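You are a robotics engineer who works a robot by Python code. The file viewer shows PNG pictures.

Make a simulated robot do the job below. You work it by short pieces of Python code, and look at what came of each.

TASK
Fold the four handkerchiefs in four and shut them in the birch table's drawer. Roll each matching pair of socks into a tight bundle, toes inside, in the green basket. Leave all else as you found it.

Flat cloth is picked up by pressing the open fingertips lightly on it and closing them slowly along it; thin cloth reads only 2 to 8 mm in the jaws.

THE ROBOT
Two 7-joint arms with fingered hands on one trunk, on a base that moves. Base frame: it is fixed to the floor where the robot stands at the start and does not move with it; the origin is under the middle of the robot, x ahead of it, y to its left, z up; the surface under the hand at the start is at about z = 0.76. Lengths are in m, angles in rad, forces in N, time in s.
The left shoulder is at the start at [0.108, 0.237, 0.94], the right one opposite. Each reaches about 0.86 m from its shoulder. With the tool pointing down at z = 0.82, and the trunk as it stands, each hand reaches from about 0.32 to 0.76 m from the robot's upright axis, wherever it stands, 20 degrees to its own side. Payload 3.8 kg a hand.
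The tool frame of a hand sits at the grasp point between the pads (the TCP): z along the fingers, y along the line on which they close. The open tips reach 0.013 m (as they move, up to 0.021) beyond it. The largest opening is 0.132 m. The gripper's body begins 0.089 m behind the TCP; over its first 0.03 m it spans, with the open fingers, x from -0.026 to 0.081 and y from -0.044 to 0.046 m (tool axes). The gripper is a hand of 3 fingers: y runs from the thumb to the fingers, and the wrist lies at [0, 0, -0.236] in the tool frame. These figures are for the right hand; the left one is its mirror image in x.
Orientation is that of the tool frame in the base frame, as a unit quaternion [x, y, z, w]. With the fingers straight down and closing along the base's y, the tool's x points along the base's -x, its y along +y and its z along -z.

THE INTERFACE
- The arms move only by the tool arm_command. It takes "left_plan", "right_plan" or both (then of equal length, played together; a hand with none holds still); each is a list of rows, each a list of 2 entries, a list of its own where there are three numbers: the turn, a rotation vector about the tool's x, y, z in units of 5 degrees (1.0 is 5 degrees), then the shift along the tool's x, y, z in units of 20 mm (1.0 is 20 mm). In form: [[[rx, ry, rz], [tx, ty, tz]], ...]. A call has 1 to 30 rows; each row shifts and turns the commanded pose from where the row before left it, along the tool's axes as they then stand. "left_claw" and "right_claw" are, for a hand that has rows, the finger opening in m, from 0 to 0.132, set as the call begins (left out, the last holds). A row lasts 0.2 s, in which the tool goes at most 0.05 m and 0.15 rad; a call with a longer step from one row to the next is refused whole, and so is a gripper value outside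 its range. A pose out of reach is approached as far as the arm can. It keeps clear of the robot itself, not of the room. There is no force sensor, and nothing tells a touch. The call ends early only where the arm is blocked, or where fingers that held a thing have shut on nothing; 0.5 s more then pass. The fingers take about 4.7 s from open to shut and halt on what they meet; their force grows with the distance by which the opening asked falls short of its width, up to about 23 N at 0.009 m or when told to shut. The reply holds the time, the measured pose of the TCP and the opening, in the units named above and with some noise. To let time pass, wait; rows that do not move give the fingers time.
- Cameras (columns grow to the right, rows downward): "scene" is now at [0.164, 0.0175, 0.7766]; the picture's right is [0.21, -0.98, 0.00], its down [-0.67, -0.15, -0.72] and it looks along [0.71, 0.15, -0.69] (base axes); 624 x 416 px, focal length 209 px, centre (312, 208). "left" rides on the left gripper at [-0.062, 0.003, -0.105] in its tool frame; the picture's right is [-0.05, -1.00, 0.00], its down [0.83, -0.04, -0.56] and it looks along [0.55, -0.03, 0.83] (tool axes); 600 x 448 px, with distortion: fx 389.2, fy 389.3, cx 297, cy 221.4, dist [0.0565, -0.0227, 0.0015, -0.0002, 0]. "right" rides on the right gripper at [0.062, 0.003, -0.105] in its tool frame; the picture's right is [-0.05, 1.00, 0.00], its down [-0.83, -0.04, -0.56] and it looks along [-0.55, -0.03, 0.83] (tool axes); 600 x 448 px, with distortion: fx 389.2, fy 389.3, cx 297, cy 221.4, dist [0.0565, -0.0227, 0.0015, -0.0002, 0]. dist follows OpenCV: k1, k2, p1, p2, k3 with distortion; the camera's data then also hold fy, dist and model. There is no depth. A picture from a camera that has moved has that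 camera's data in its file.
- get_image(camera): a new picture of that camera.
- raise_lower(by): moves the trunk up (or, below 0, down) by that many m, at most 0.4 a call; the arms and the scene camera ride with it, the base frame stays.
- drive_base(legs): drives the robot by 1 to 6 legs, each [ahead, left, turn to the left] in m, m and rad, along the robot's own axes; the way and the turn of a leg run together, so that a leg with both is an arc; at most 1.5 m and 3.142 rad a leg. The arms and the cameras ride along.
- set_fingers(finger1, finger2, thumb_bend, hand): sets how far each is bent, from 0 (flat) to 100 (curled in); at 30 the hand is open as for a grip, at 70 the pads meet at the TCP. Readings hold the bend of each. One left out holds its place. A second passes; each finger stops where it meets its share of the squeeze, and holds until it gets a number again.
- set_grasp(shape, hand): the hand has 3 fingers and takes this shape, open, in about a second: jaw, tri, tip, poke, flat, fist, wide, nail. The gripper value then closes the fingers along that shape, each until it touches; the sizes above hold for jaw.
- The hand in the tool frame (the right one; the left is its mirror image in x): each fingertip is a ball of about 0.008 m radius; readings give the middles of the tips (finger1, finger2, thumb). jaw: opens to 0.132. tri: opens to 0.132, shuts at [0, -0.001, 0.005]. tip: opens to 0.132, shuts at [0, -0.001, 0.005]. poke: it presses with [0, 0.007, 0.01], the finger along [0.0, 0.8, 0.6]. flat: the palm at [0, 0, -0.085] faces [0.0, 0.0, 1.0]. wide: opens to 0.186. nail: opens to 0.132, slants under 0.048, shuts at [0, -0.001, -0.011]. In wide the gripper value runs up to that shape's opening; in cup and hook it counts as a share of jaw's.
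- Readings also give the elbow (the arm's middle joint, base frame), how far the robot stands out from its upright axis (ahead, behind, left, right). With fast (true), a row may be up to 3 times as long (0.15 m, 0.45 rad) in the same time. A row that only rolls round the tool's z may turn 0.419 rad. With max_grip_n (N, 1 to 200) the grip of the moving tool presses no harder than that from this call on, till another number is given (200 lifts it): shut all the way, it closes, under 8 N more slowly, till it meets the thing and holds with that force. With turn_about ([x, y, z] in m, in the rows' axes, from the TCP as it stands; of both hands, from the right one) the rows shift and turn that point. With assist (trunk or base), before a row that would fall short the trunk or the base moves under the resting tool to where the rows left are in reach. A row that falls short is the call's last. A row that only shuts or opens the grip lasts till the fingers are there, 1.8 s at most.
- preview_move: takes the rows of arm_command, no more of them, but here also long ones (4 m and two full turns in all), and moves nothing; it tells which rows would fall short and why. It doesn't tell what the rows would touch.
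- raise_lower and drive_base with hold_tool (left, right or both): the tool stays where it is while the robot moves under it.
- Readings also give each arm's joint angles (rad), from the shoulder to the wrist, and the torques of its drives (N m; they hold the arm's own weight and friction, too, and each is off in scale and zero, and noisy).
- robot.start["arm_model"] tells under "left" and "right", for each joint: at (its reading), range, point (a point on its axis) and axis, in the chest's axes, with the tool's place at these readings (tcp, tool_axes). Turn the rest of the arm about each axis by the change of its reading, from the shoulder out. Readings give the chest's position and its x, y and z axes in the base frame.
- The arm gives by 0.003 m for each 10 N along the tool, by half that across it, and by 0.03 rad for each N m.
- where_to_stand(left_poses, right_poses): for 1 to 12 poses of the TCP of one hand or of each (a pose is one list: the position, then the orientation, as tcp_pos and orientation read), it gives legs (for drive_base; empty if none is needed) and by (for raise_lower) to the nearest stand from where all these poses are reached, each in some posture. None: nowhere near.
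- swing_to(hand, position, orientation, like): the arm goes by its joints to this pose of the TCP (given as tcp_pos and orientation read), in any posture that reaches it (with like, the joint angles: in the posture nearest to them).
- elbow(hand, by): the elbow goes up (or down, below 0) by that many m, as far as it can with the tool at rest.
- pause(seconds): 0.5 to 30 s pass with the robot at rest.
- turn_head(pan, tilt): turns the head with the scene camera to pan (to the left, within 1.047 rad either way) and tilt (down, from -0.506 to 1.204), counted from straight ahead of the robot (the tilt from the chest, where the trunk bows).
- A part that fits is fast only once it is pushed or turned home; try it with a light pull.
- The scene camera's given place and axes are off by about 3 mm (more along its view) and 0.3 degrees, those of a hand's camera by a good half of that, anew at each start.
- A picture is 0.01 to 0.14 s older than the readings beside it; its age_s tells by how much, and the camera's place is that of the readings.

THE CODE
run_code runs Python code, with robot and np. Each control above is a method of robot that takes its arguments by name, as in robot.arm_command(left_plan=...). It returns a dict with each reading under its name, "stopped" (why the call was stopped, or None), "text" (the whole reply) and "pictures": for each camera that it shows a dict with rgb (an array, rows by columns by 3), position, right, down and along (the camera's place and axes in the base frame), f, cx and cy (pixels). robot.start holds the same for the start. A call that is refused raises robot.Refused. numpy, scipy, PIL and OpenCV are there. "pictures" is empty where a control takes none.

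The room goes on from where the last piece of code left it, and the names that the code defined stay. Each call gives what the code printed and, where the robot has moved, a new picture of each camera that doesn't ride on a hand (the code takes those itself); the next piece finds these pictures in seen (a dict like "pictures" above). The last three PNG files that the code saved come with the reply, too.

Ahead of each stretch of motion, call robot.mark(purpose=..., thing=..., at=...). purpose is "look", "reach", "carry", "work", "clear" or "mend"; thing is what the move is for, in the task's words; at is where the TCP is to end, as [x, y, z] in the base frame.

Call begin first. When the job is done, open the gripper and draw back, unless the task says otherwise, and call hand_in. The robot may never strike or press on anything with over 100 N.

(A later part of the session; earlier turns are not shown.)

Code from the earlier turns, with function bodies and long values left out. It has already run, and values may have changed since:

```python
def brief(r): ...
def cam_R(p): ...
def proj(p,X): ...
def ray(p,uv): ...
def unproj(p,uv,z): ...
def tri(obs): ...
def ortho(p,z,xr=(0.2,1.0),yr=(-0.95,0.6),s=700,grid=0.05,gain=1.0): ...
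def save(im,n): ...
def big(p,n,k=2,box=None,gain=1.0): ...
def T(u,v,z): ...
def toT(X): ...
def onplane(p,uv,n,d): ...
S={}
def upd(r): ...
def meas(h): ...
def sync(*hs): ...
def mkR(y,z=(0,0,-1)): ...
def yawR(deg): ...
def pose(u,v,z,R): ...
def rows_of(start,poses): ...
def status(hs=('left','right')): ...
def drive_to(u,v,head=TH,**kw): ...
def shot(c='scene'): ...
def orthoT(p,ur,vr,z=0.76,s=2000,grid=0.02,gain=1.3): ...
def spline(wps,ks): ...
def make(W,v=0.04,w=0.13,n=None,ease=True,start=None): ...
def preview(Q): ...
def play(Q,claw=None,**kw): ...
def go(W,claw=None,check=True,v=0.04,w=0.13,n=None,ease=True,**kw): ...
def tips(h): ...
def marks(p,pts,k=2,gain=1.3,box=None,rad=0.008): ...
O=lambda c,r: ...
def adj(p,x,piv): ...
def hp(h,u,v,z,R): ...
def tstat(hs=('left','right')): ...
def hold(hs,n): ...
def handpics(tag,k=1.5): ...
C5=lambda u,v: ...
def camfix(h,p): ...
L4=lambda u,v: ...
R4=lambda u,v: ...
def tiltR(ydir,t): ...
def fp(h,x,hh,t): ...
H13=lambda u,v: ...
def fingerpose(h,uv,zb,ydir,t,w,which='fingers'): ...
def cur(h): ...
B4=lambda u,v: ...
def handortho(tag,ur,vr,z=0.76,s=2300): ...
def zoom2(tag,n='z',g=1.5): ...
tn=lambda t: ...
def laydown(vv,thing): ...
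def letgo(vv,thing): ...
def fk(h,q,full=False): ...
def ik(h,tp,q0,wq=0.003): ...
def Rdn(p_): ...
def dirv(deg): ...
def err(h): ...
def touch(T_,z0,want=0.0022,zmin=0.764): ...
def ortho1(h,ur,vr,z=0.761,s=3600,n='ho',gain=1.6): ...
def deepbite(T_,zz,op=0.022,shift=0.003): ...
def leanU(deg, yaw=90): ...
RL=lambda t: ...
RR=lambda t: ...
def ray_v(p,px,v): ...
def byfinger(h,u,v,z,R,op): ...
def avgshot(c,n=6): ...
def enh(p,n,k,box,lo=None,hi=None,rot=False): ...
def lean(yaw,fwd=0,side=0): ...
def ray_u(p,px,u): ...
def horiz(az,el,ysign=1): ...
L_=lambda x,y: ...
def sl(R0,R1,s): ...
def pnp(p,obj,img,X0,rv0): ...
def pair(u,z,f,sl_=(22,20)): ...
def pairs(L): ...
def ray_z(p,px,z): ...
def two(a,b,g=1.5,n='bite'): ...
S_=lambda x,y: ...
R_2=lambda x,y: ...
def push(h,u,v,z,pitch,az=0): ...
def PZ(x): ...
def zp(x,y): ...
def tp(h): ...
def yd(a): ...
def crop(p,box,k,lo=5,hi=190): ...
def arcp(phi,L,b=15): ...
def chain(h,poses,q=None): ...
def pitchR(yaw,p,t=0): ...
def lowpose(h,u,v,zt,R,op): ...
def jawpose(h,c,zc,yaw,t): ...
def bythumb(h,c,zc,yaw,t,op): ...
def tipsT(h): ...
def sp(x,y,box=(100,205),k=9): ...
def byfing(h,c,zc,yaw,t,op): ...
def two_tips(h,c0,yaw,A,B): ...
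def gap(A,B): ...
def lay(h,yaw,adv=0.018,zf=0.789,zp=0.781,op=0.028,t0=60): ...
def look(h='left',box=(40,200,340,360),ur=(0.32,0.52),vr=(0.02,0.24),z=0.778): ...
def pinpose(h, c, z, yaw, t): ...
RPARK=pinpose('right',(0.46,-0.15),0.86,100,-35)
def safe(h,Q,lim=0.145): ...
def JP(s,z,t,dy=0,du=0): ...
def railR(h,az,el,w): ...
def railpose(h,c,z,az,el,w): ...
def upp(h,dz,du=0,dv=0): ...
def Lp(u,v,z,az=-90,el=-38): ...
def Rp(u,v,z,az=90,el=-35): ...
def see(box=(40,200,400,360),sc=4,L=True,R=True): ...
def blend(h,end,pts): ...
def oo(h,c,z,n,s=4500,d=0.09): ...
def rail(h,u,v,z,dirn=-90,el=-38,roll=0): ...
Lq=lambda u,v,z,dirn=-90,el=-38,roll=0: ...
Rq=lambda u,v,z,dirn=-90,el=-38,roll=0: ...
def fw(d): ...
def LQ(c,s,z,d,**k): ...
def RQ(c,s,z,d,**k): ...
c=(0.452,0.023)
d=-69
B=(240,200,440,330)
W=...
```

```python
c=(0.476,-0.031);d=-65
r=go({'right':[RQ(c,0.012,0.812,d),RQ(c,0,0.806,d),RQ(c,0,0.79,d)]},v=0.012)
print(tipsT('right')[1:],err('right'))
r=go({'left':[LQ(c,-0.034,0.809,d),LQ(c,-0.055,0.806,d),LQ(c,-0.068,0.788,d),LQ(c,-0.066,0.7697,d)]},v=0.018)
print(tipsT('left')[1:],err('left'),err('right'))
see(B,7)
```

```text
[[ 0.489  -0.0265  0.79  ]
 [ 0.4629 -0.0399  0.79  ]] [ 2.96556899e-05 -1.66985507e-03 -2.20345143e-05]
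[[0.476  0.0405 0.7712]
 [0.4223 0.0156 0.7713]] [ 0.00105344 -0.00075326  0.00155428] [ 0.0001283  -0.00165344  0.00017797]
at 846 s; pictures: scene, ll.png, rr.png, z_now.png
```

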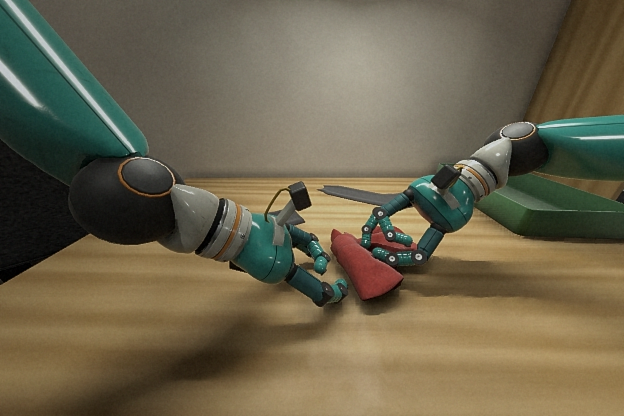

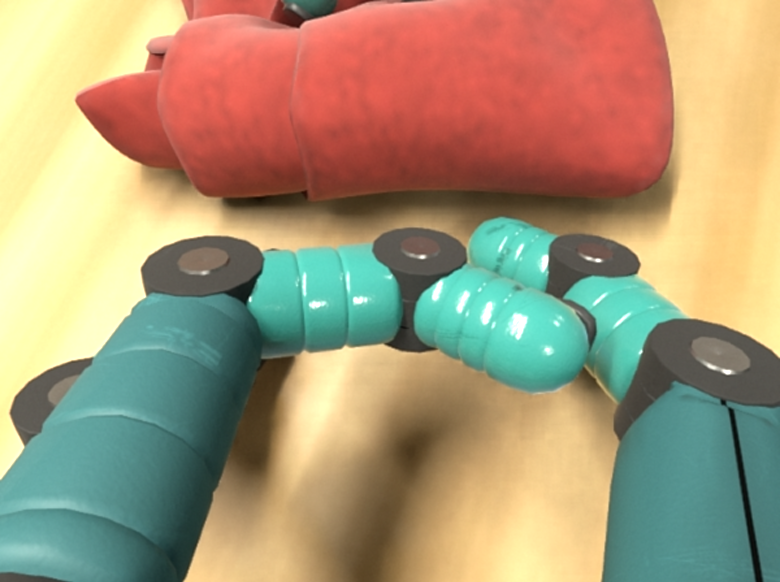

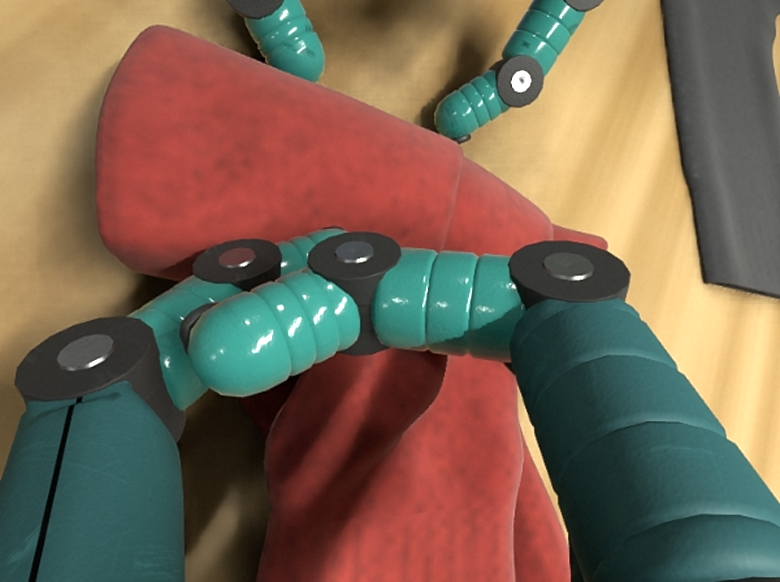

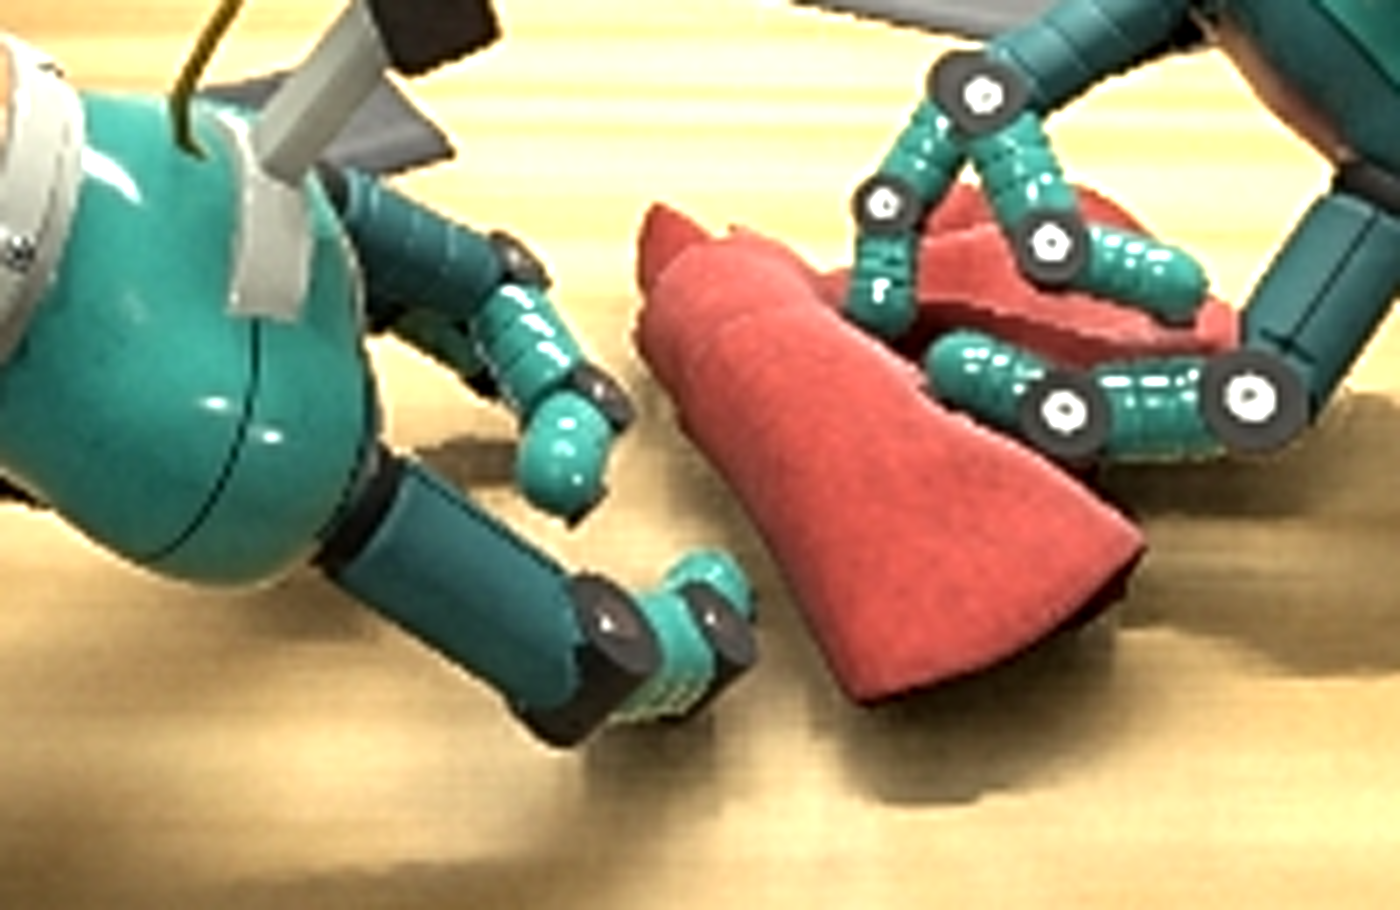

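```python
r=go({'left':[LQ(c,-0.047,0.7697,d),LQ(c,-0.039,0.776,d),LQ(c,-0.03,0.787,d)]},v=0.008)
W={'left':[LQ(c,-0.02,0.798,d),LQ(c,-0.005,0.805,d),LQ(c,0.010,0.807,d),LQ(c,0.022,0.805,d),LQ(c,0.031,0.801,d)],
   'right':[RQ(c,0.005,0.79,d),RQ(c,0.022,0.787,d),RQ(c,0.042,0.787,d),RQ(c,0.063,0.79,d),RQ(c,0.085,0.801,d)]}
r=go(W,v=0.009)
print(tipsT('left')[1:],tipsT('right')[1:],err('left'),err('right'))
B=(280,190,480,320)
see(B,7,L=False,R=False)
oo('right',(0.49,-0.07),0.783,'hoR',d=0.1,s=4000);oo('left',(0.49,-0.07),0.783,'hoL',d=0.1,s=4000)
```

```text
[[ 0.5166 -0.0467  0.8017]
 [ 0.4631 -0.0718  0.8018]] [[ 0.5242 -0.1037  0.8012]
 [ 0.4982 -0.117   0.8012]] [ 0.00074589 -0.00014602  0.00075428] [-0.00064591 -0.00179372  0.00017797]
at 851 s; pictures: scene, z_now.png, hoR.png, hoL.png
```

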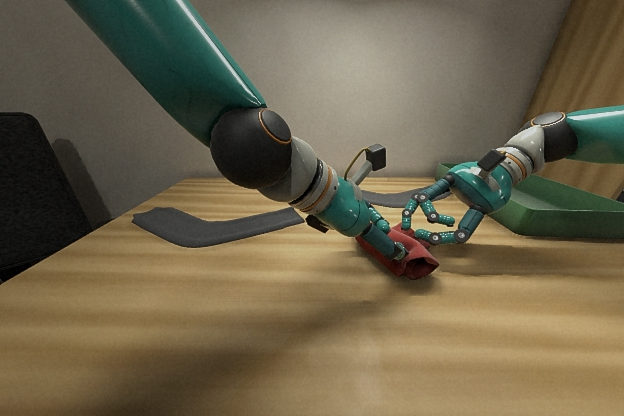

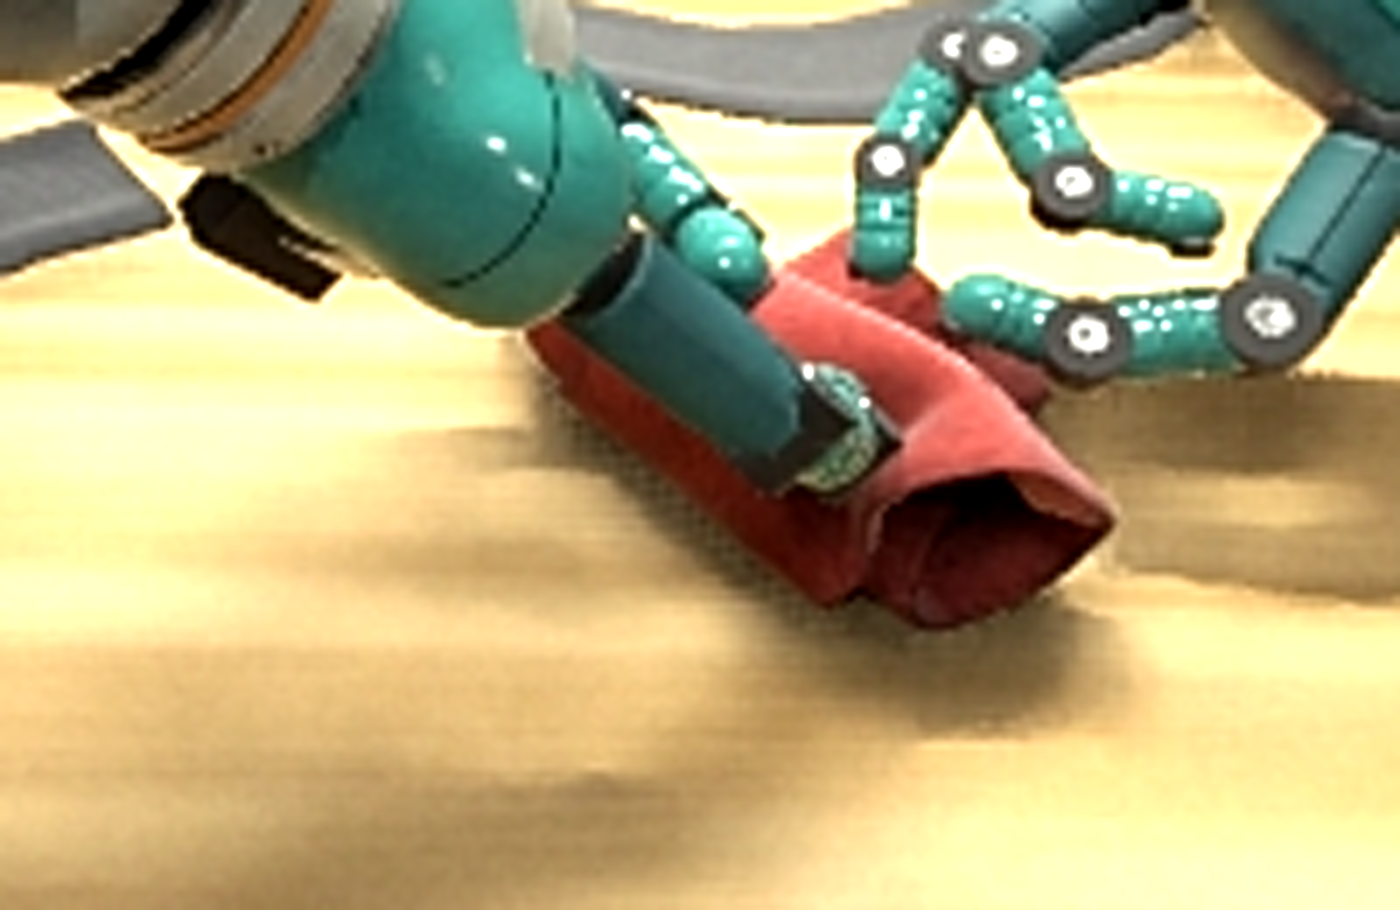

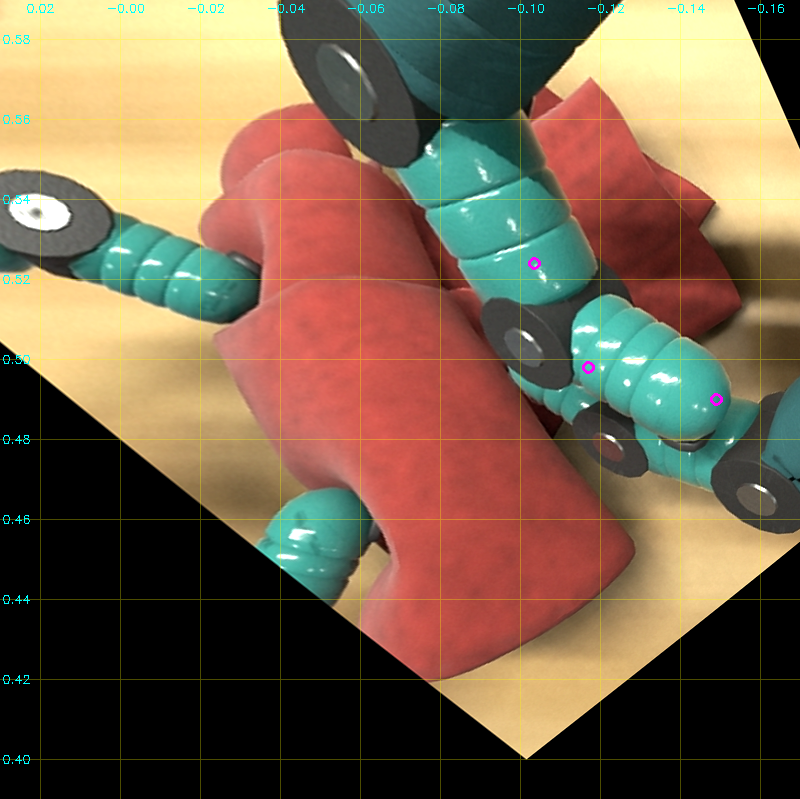

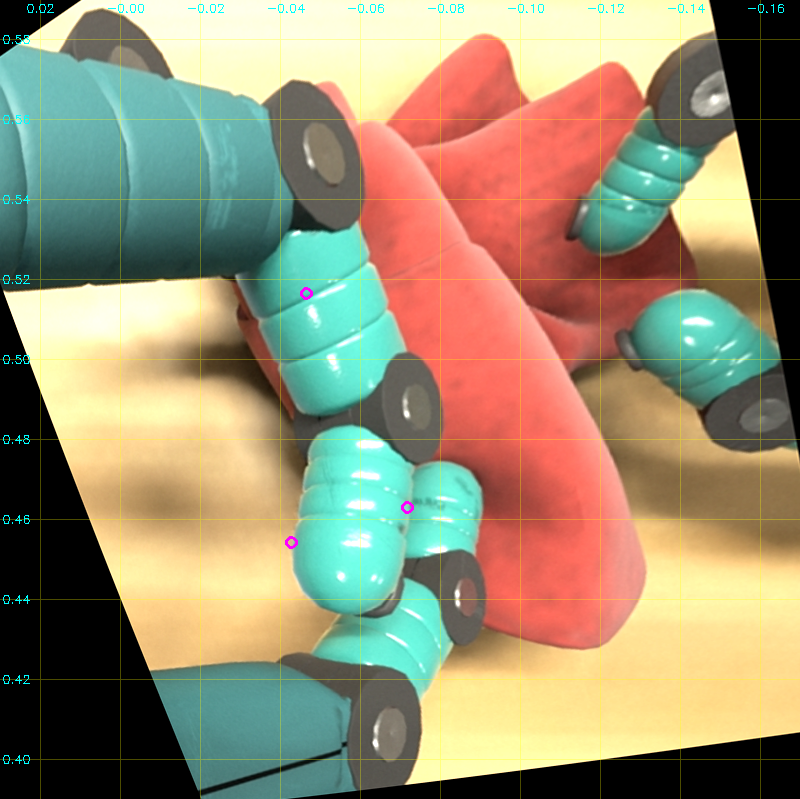

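```python
c=(0.513,-0.086);d=-64
r=go({'right':[RQ(c,0.016,0.814,d),RQ(c,0,0.811,d),RQ(c,0,0.793,d)]},v=0.012)
print(tipsT('right')[1:],err('right'))
r=go({'left':[LQ(c,-0.04,0.812,d),LQ(c,-0.062,0.807,d),LQ(c,-0.075,0.788,d),LQ(c,-0.072,0.7697,d)]},v=0.018)
print(tipsT('left')[1:],err('left'),err('right'))
see(B,7,R=False);oo('left',(0.49,-0.05),0.775,'hoL',d=0.1,s=4000)
```

```text
[[ 0.5251 -0.0815  0.7932]
 [ 0.4994 -0.0954  0.7932]] [-0.00068126 -0.00190453  0.00017797]
[[ 0.5085 -0.0092  0.7711]
 [ 0.4553 -0.0351  0.7712]] [ 0.0004981  -0.00083985  0.00145428] [-0.00058262 -0.00188811  0.00047797]
at 855 s; pictures: scene, ll.png, z_now.png, hoL.png
```

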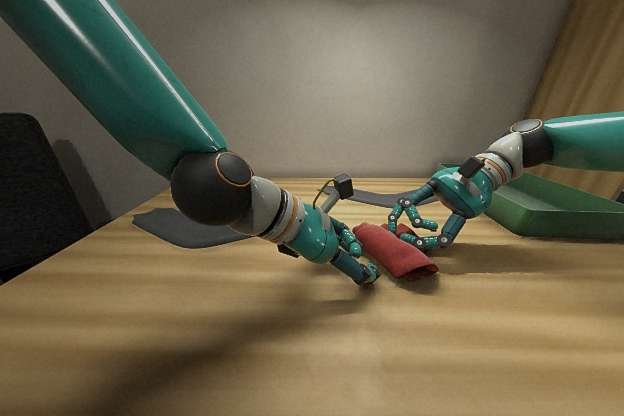

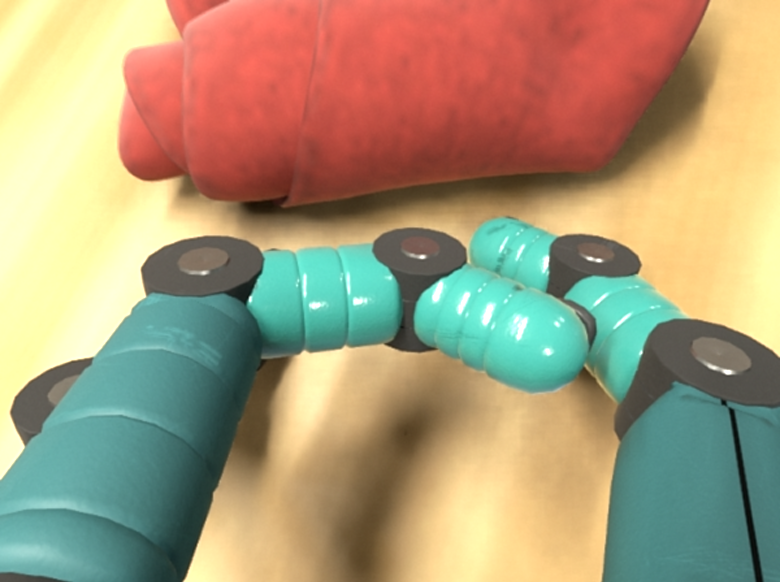

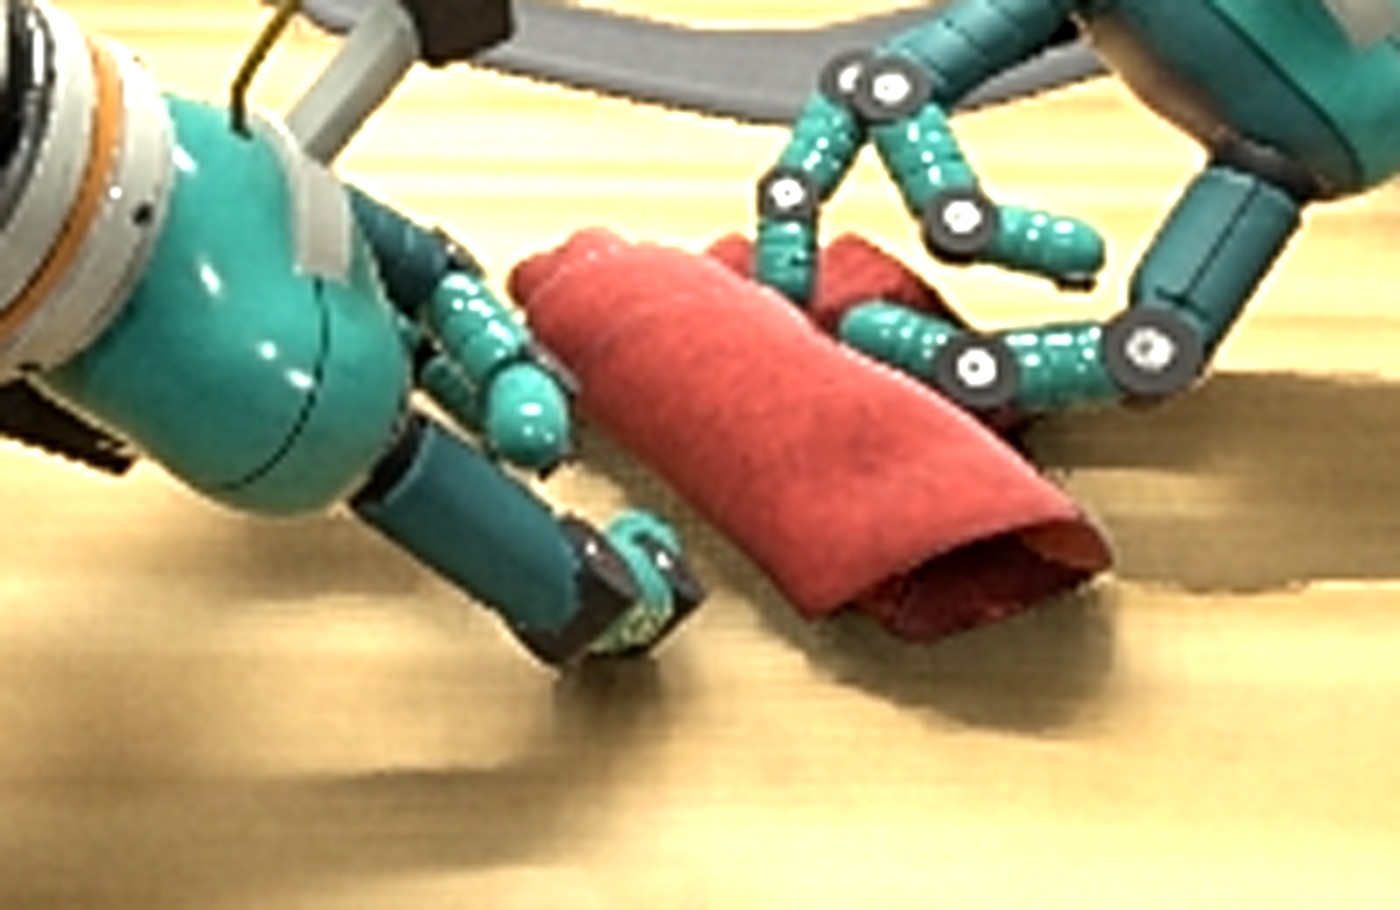

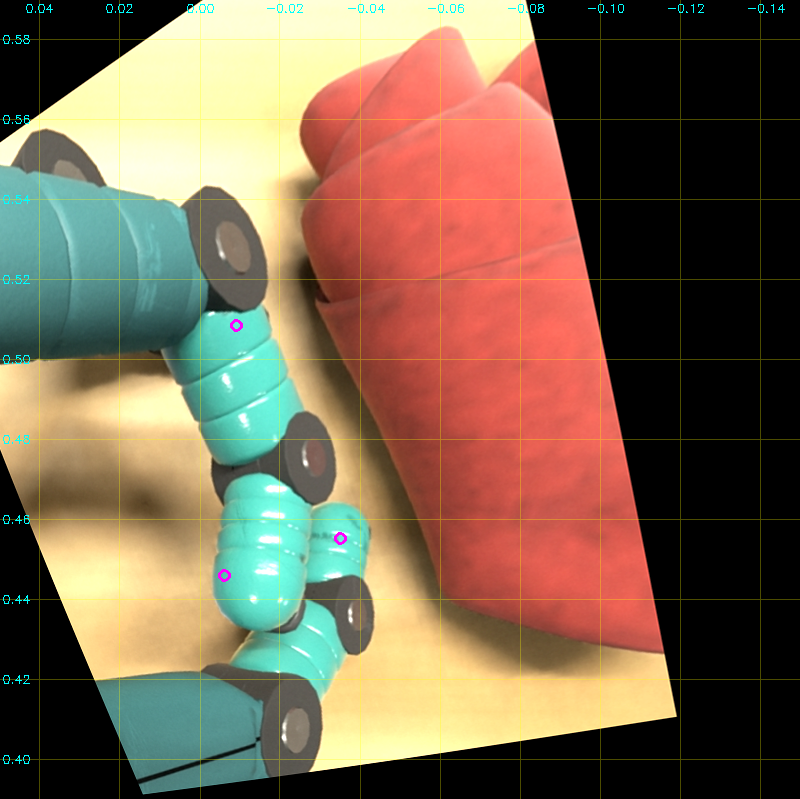

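```python
c2=np.array(c)+0.006*fw(d+90)
r=go({'left':[LQ(c2,-0.05,0.7697,d),LQ(c2,-0.041,0.776,d),LQ(c2,-0.032,0.788,d)]},v=0.008)
W={'left':[LQ(c2,-0.022,0.80,d),LQ(c2,-0.006,0.808,d),LQ(c2,0.010,0.811,d),LQ(c2,0.024,0.81,d),LQ(c2,0.036,0.806,d)],
   'right':[RQ(c,0.005,0.791,d),RQ(c,0.023,0.786,d),RQ(c,0.044,0.785,d),RQ(c,0.066,0.788,d),RQ(c,0.09,0.80,d)]}
r=go(W,v=0.009)
print(tipsT('left')[1:],tipsT('right')[1:],err('left'),err('right'))
B=(300,180,500,310)
see(B,7,L=False,R=False)
oo('right',(0.52,-0.12),0.783,'hoR',d=0.1,s=4000);oo('left',(0.52,-0.12),0.783,'hoL',d=0.1,s=4000)
```

```text
[[ 0.5616 -0.1033  0.8078]
 [ 0.5084 -0.1291  0.8079]] [[ 0.5642 -0.1624  0.8004]
 [ 0.5385 -0.1763  0.8004]] [ 0.00082546 -0.00046439  0.00185428] [-0.0010251  -0.00188934  0.00037797]
at 861 s; pictures: scene, z_now.png, hoR.png, hoL.png
```

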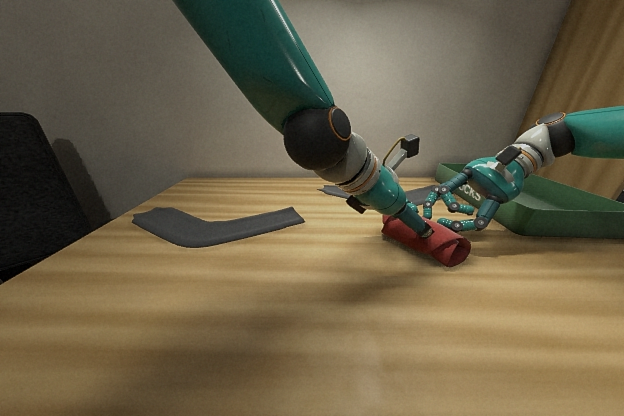

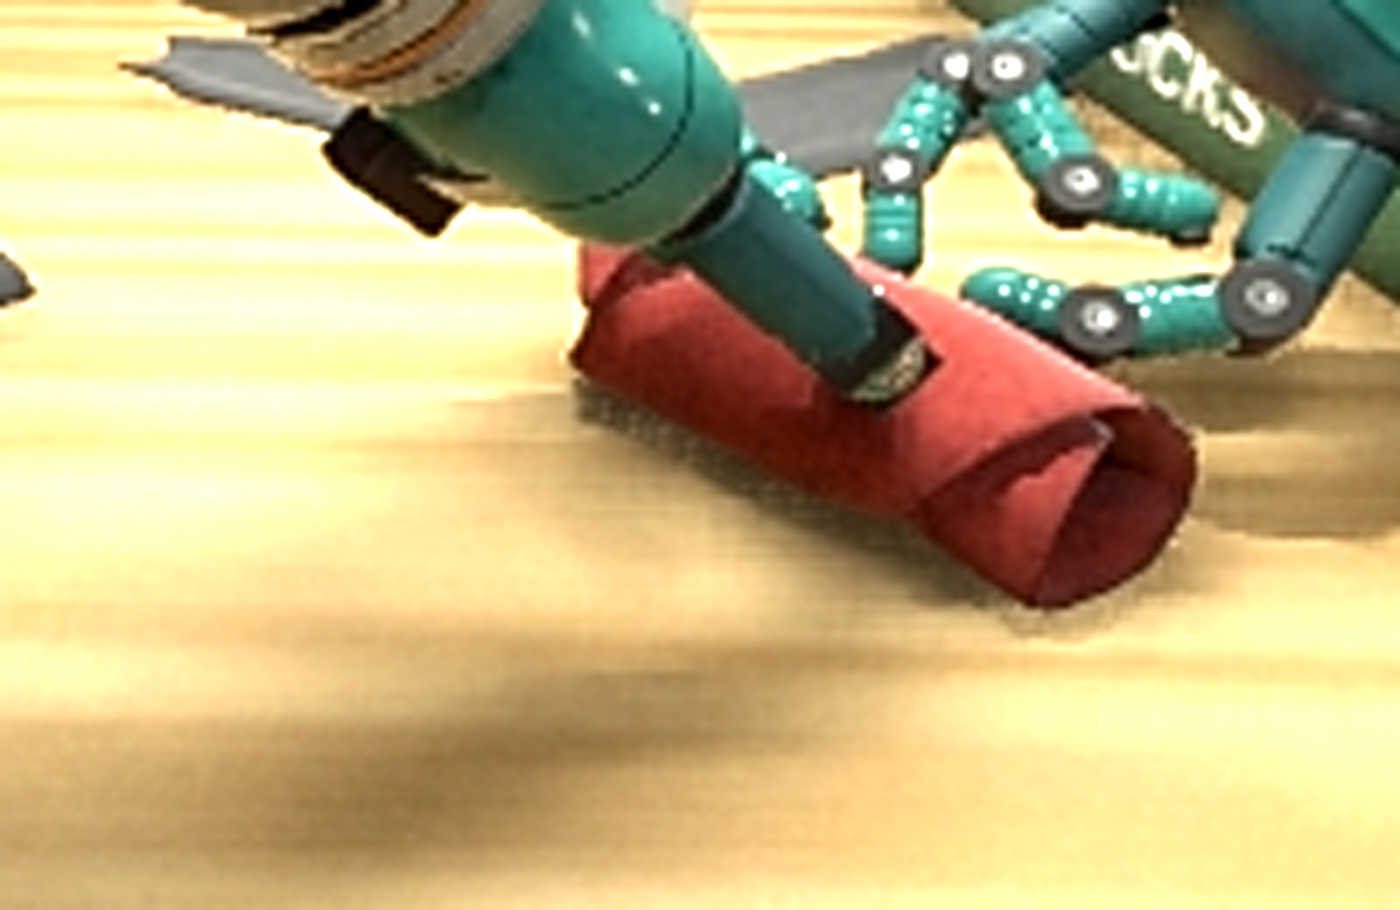

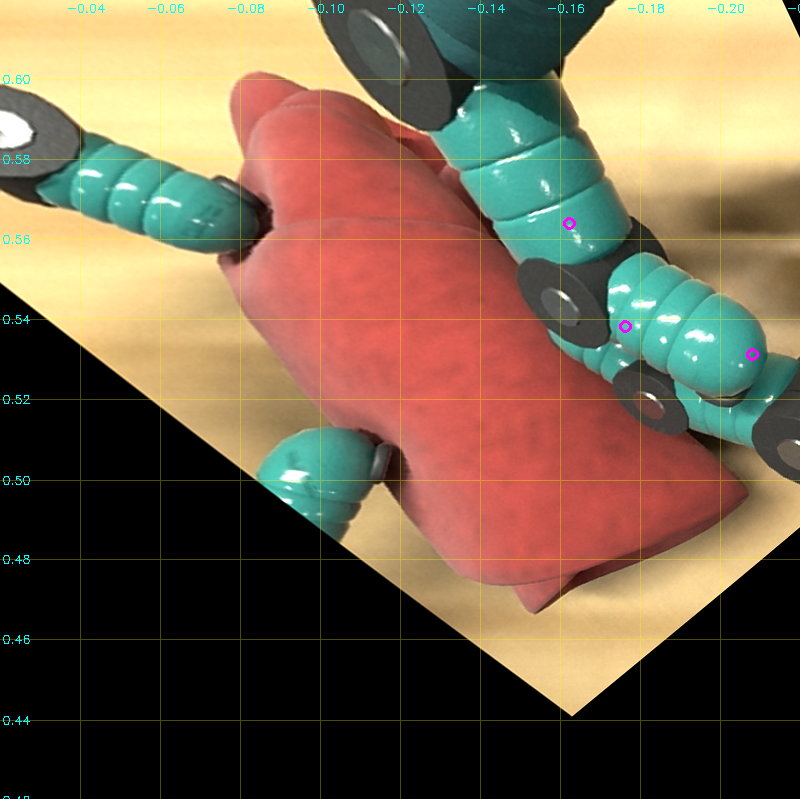

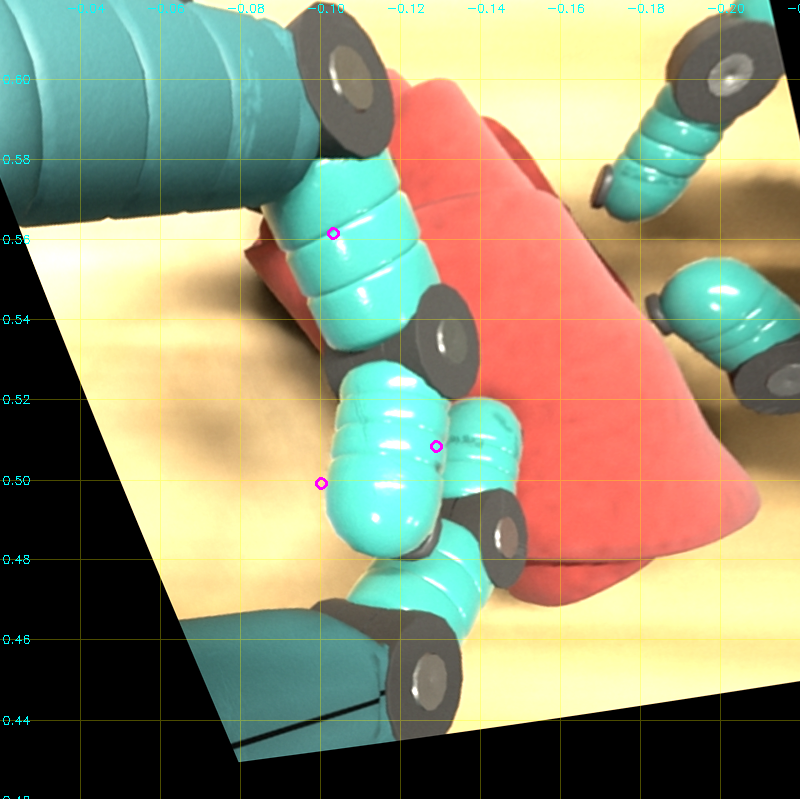

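```python
robot.mark(purpose='clear',thing='red socks',at=list(T(0.51,-0.07,0.85)))
W={'left':[LQ(c2,0.03,0.817,d),LQ(c2,0.005,0.835,d)],'right':[RQ(c,0.098,0.815,d),RQ(c,0.105,0.845,d)]}
r=go(W,v=0.015)
see(B,7,L=False,R=False)
oo('right',(0.53,-0.13),0.783,'hoR',d=0.1,s=4000);oo('left',(0.53,-0.13),0.783,'hoL',d=0.1,s=4000)
print(RPARK)
```

```text
(array([ 0.42717806, -0.2372937 ,  0.86106473]), Rotation.from_matrix(array([[-9.99953927e-01, -7.86317437e-03, -5.50585397e-03],
                            [-9.59916346e-03,  8.19114303e-01,  5.73550010e-01],
                            [-1.25767452e-17,  5.73576436e-01, -8.19152044e-01]])))
at 863 s; pictures: scene, z_now.png, hoR.png, hoL.png
```

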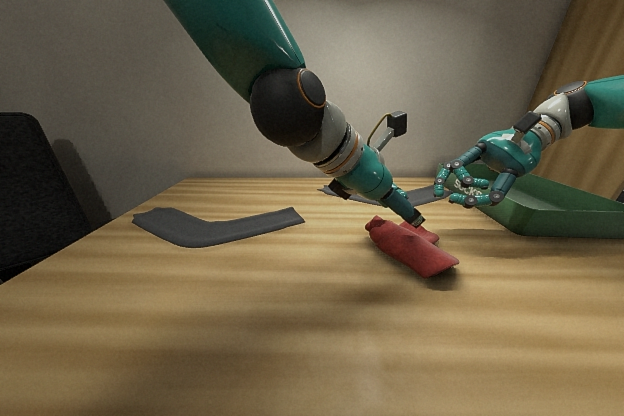

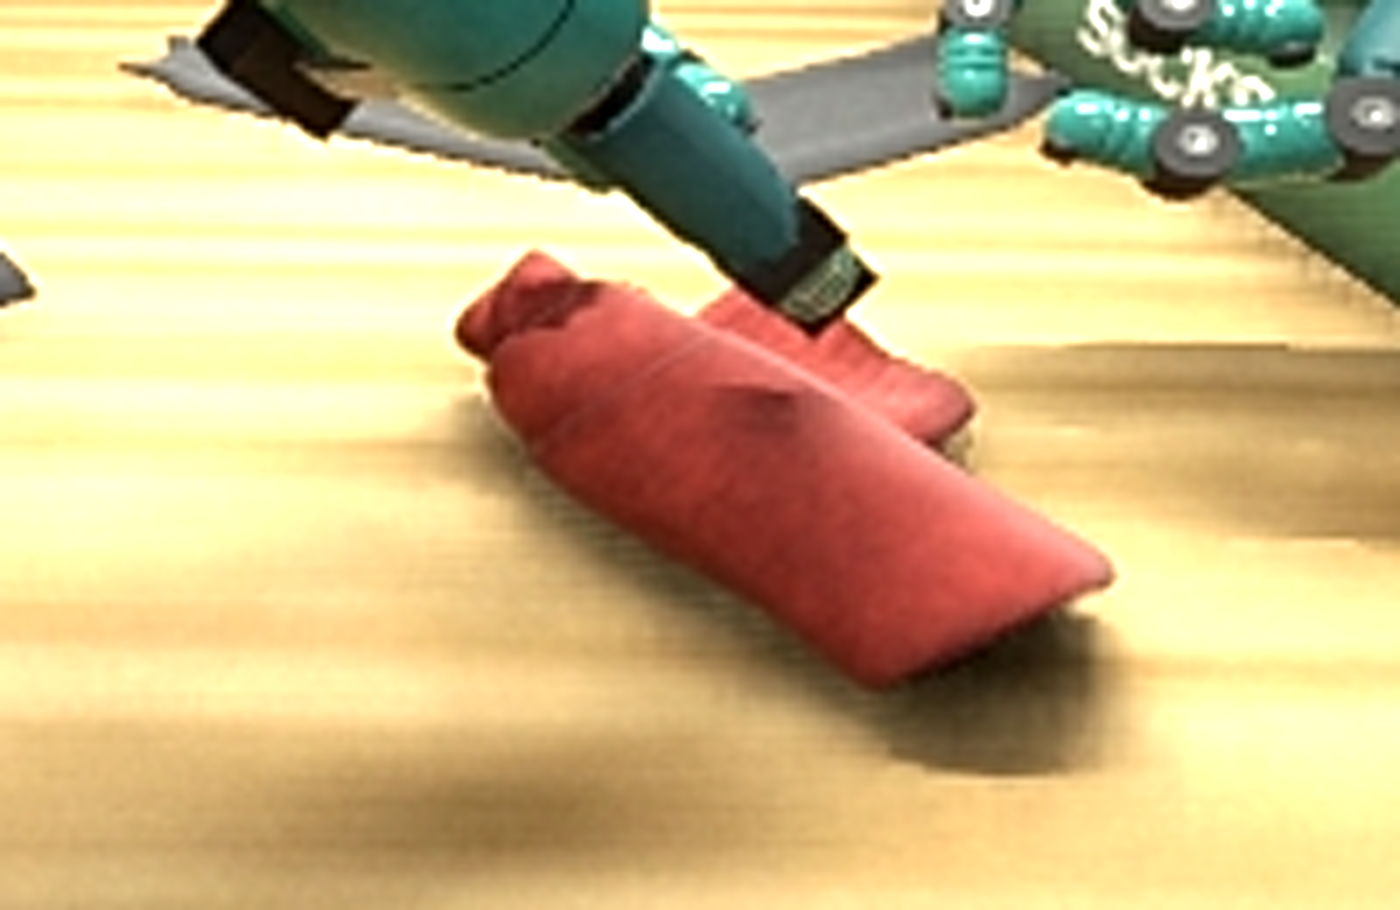

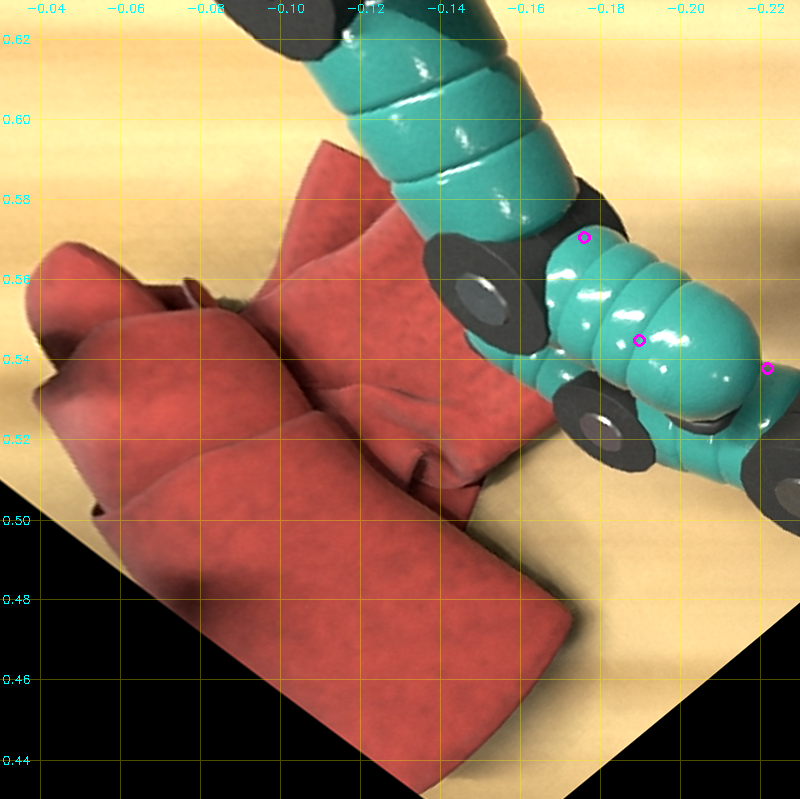

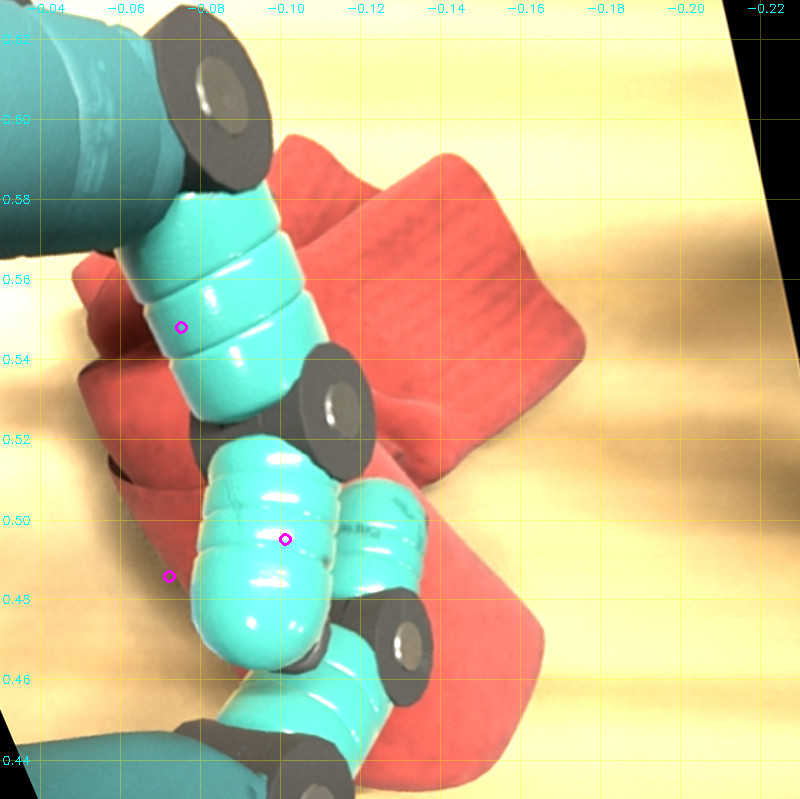

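```python
robot.mark(purpose='mend',thing='red socks',at=list(T(0.562,-0.152,0.80)))
endL=jawpose('left',(0.42,0.30),0.87,-90,-15)
endR=jawpose('right',(0.562,-0.152),0.805,125,-10)
W={'left':blend('left',endL,[(0.49,-0.01,0.87),(0.45,0.14,0.88)]),'right':blend('right',endR,[(0.565,-0.18,0.85),(0.564,-0.162,0.835)])}
r=go(W,claw={'left':0.04,'right':0.04},v=0.035,w=0.12)
print(tipsT('right'),S['right_fingertips'],S['left_fingertips'])
see(B,7,L=False,R=True)
oo('right',(0.55,-0.14),0.765,'hoR',d=0.08,s=5000)
```

```text
[[ 0.5344 -0.1383  0.8106]
 [ 0.5549 -0.1248  0.8104]
 [ 0.5784 -0.1786  0.802 ]] [[0.0125, 0.0282, 0.0051], [-0.012, 0.0275, 0.0052], [-0.0005, -0.0306, 0.0036]] [[-0.0118, 0.0278, 0.0046], [0.0122, 0.0272, 0.0055], [-0.0004, -0.0295, 0.0039]]
at 867 s; pictures: scene, rr.png, z_now.png, hoR.png
```

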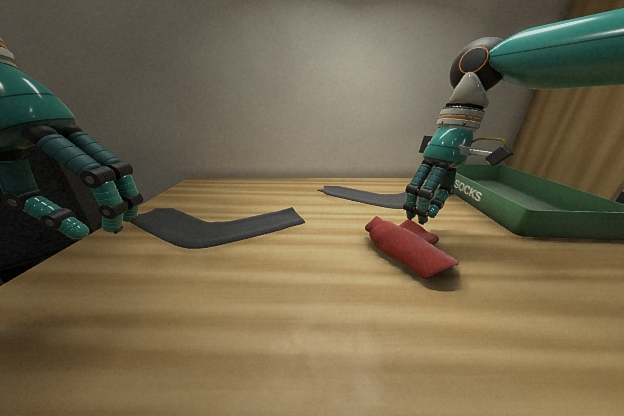

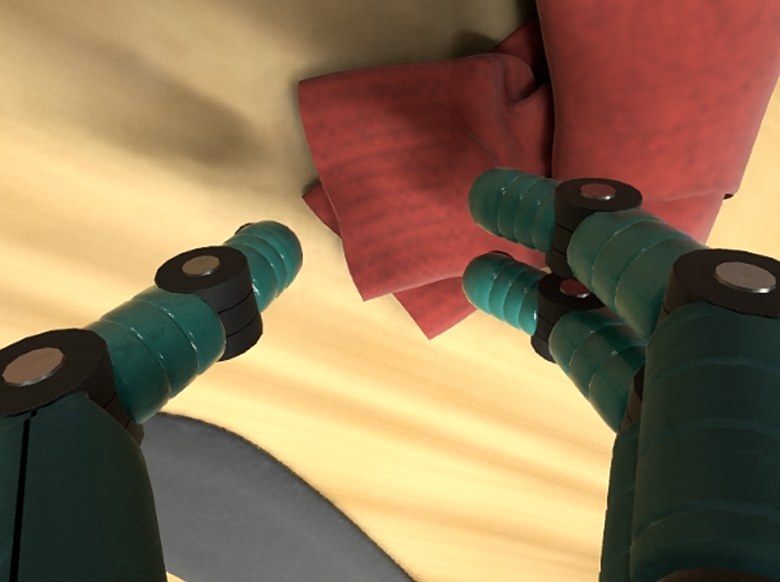

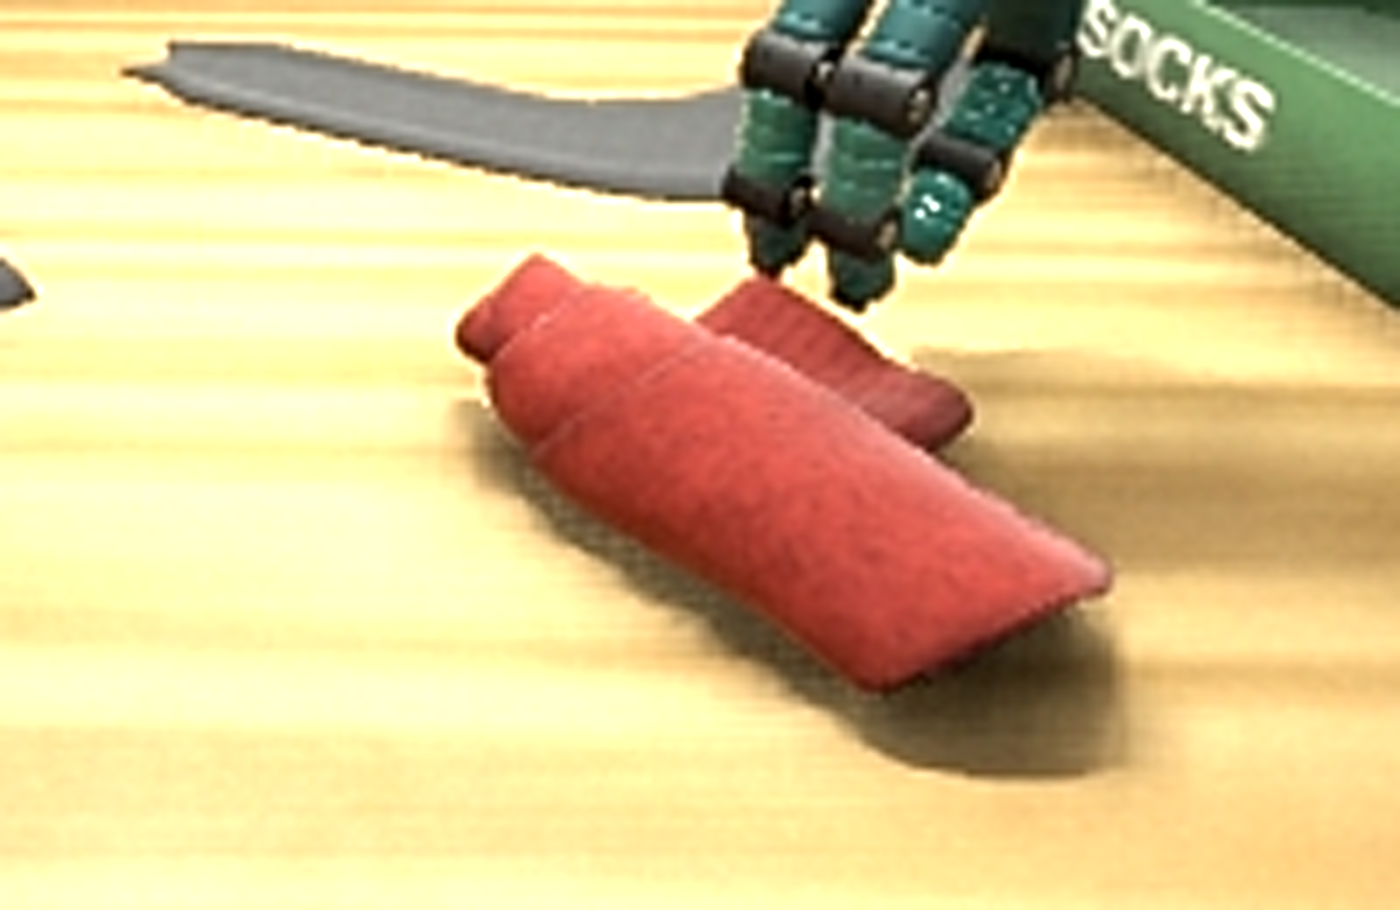

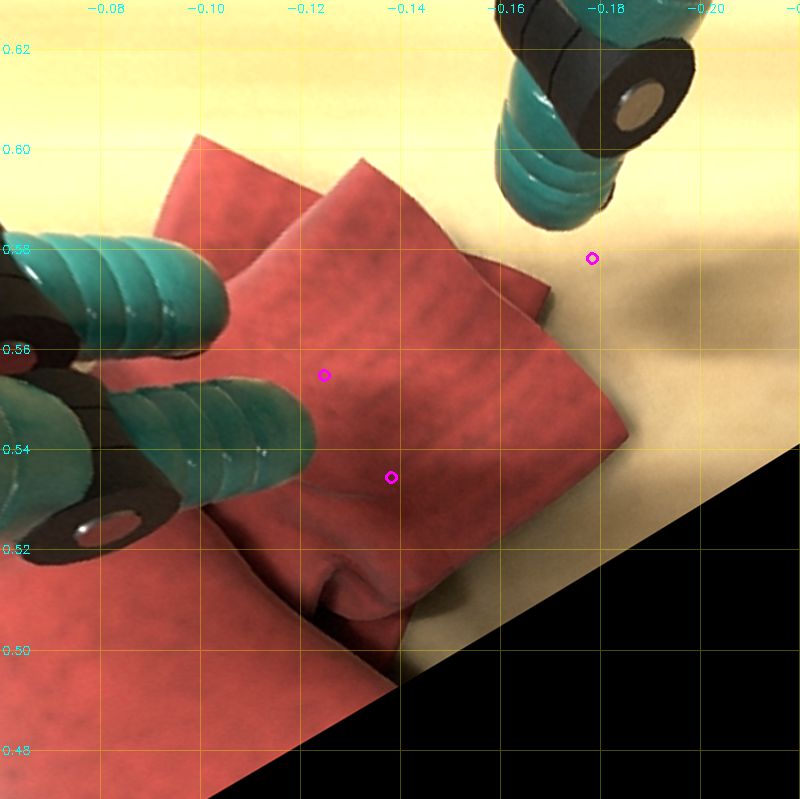

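```python
c0=(0.541,-0.122);yw=140
r=go({'right':[two_tips('right',c0,yw,(-0.047,0.79),(0.0,0.796)),two_tips('right',c0,yw,(-0.046,0.769),(0,0.7705))]},claw={'right':0.028},v=0.008)
print(tipsT('right'),err('right'))
Q=[two_tips('right',c0,yw,(-max(0.046-0.0056*(i+0.5),0.018),0.769+0.001*min(i,6)/6),(0,0.7705)) for i in range(9)]
r=play({'right':safe('right',Q)},{'right':0.002})
print(tipsT('right'),S['right_fingertips'],S['right_opening'])
see(B,7,L=False,R=True)
```

```text
[[ 0.5333 -0.1328  0.772 ]
 [ 0.5494 -0.114   0.7727]
 [ 0.5759 -0.1528  0.7712]] [-0.00021327 -0.00103443  0.00233609]
[[ 0.5357 -0.1339  0.7719]
 [ 0.5515 -0.1161  0.7717]
 [ 0.5539 -0.1345  0.7735]] [[0.0113, 0.0056, 0.0055], [-0.0125, 0.005, 0.0057], [0.0001, -0.0087, 0.0036]] 0.0
at 872 s; pictures: scene, rr.png, z_now.png
```

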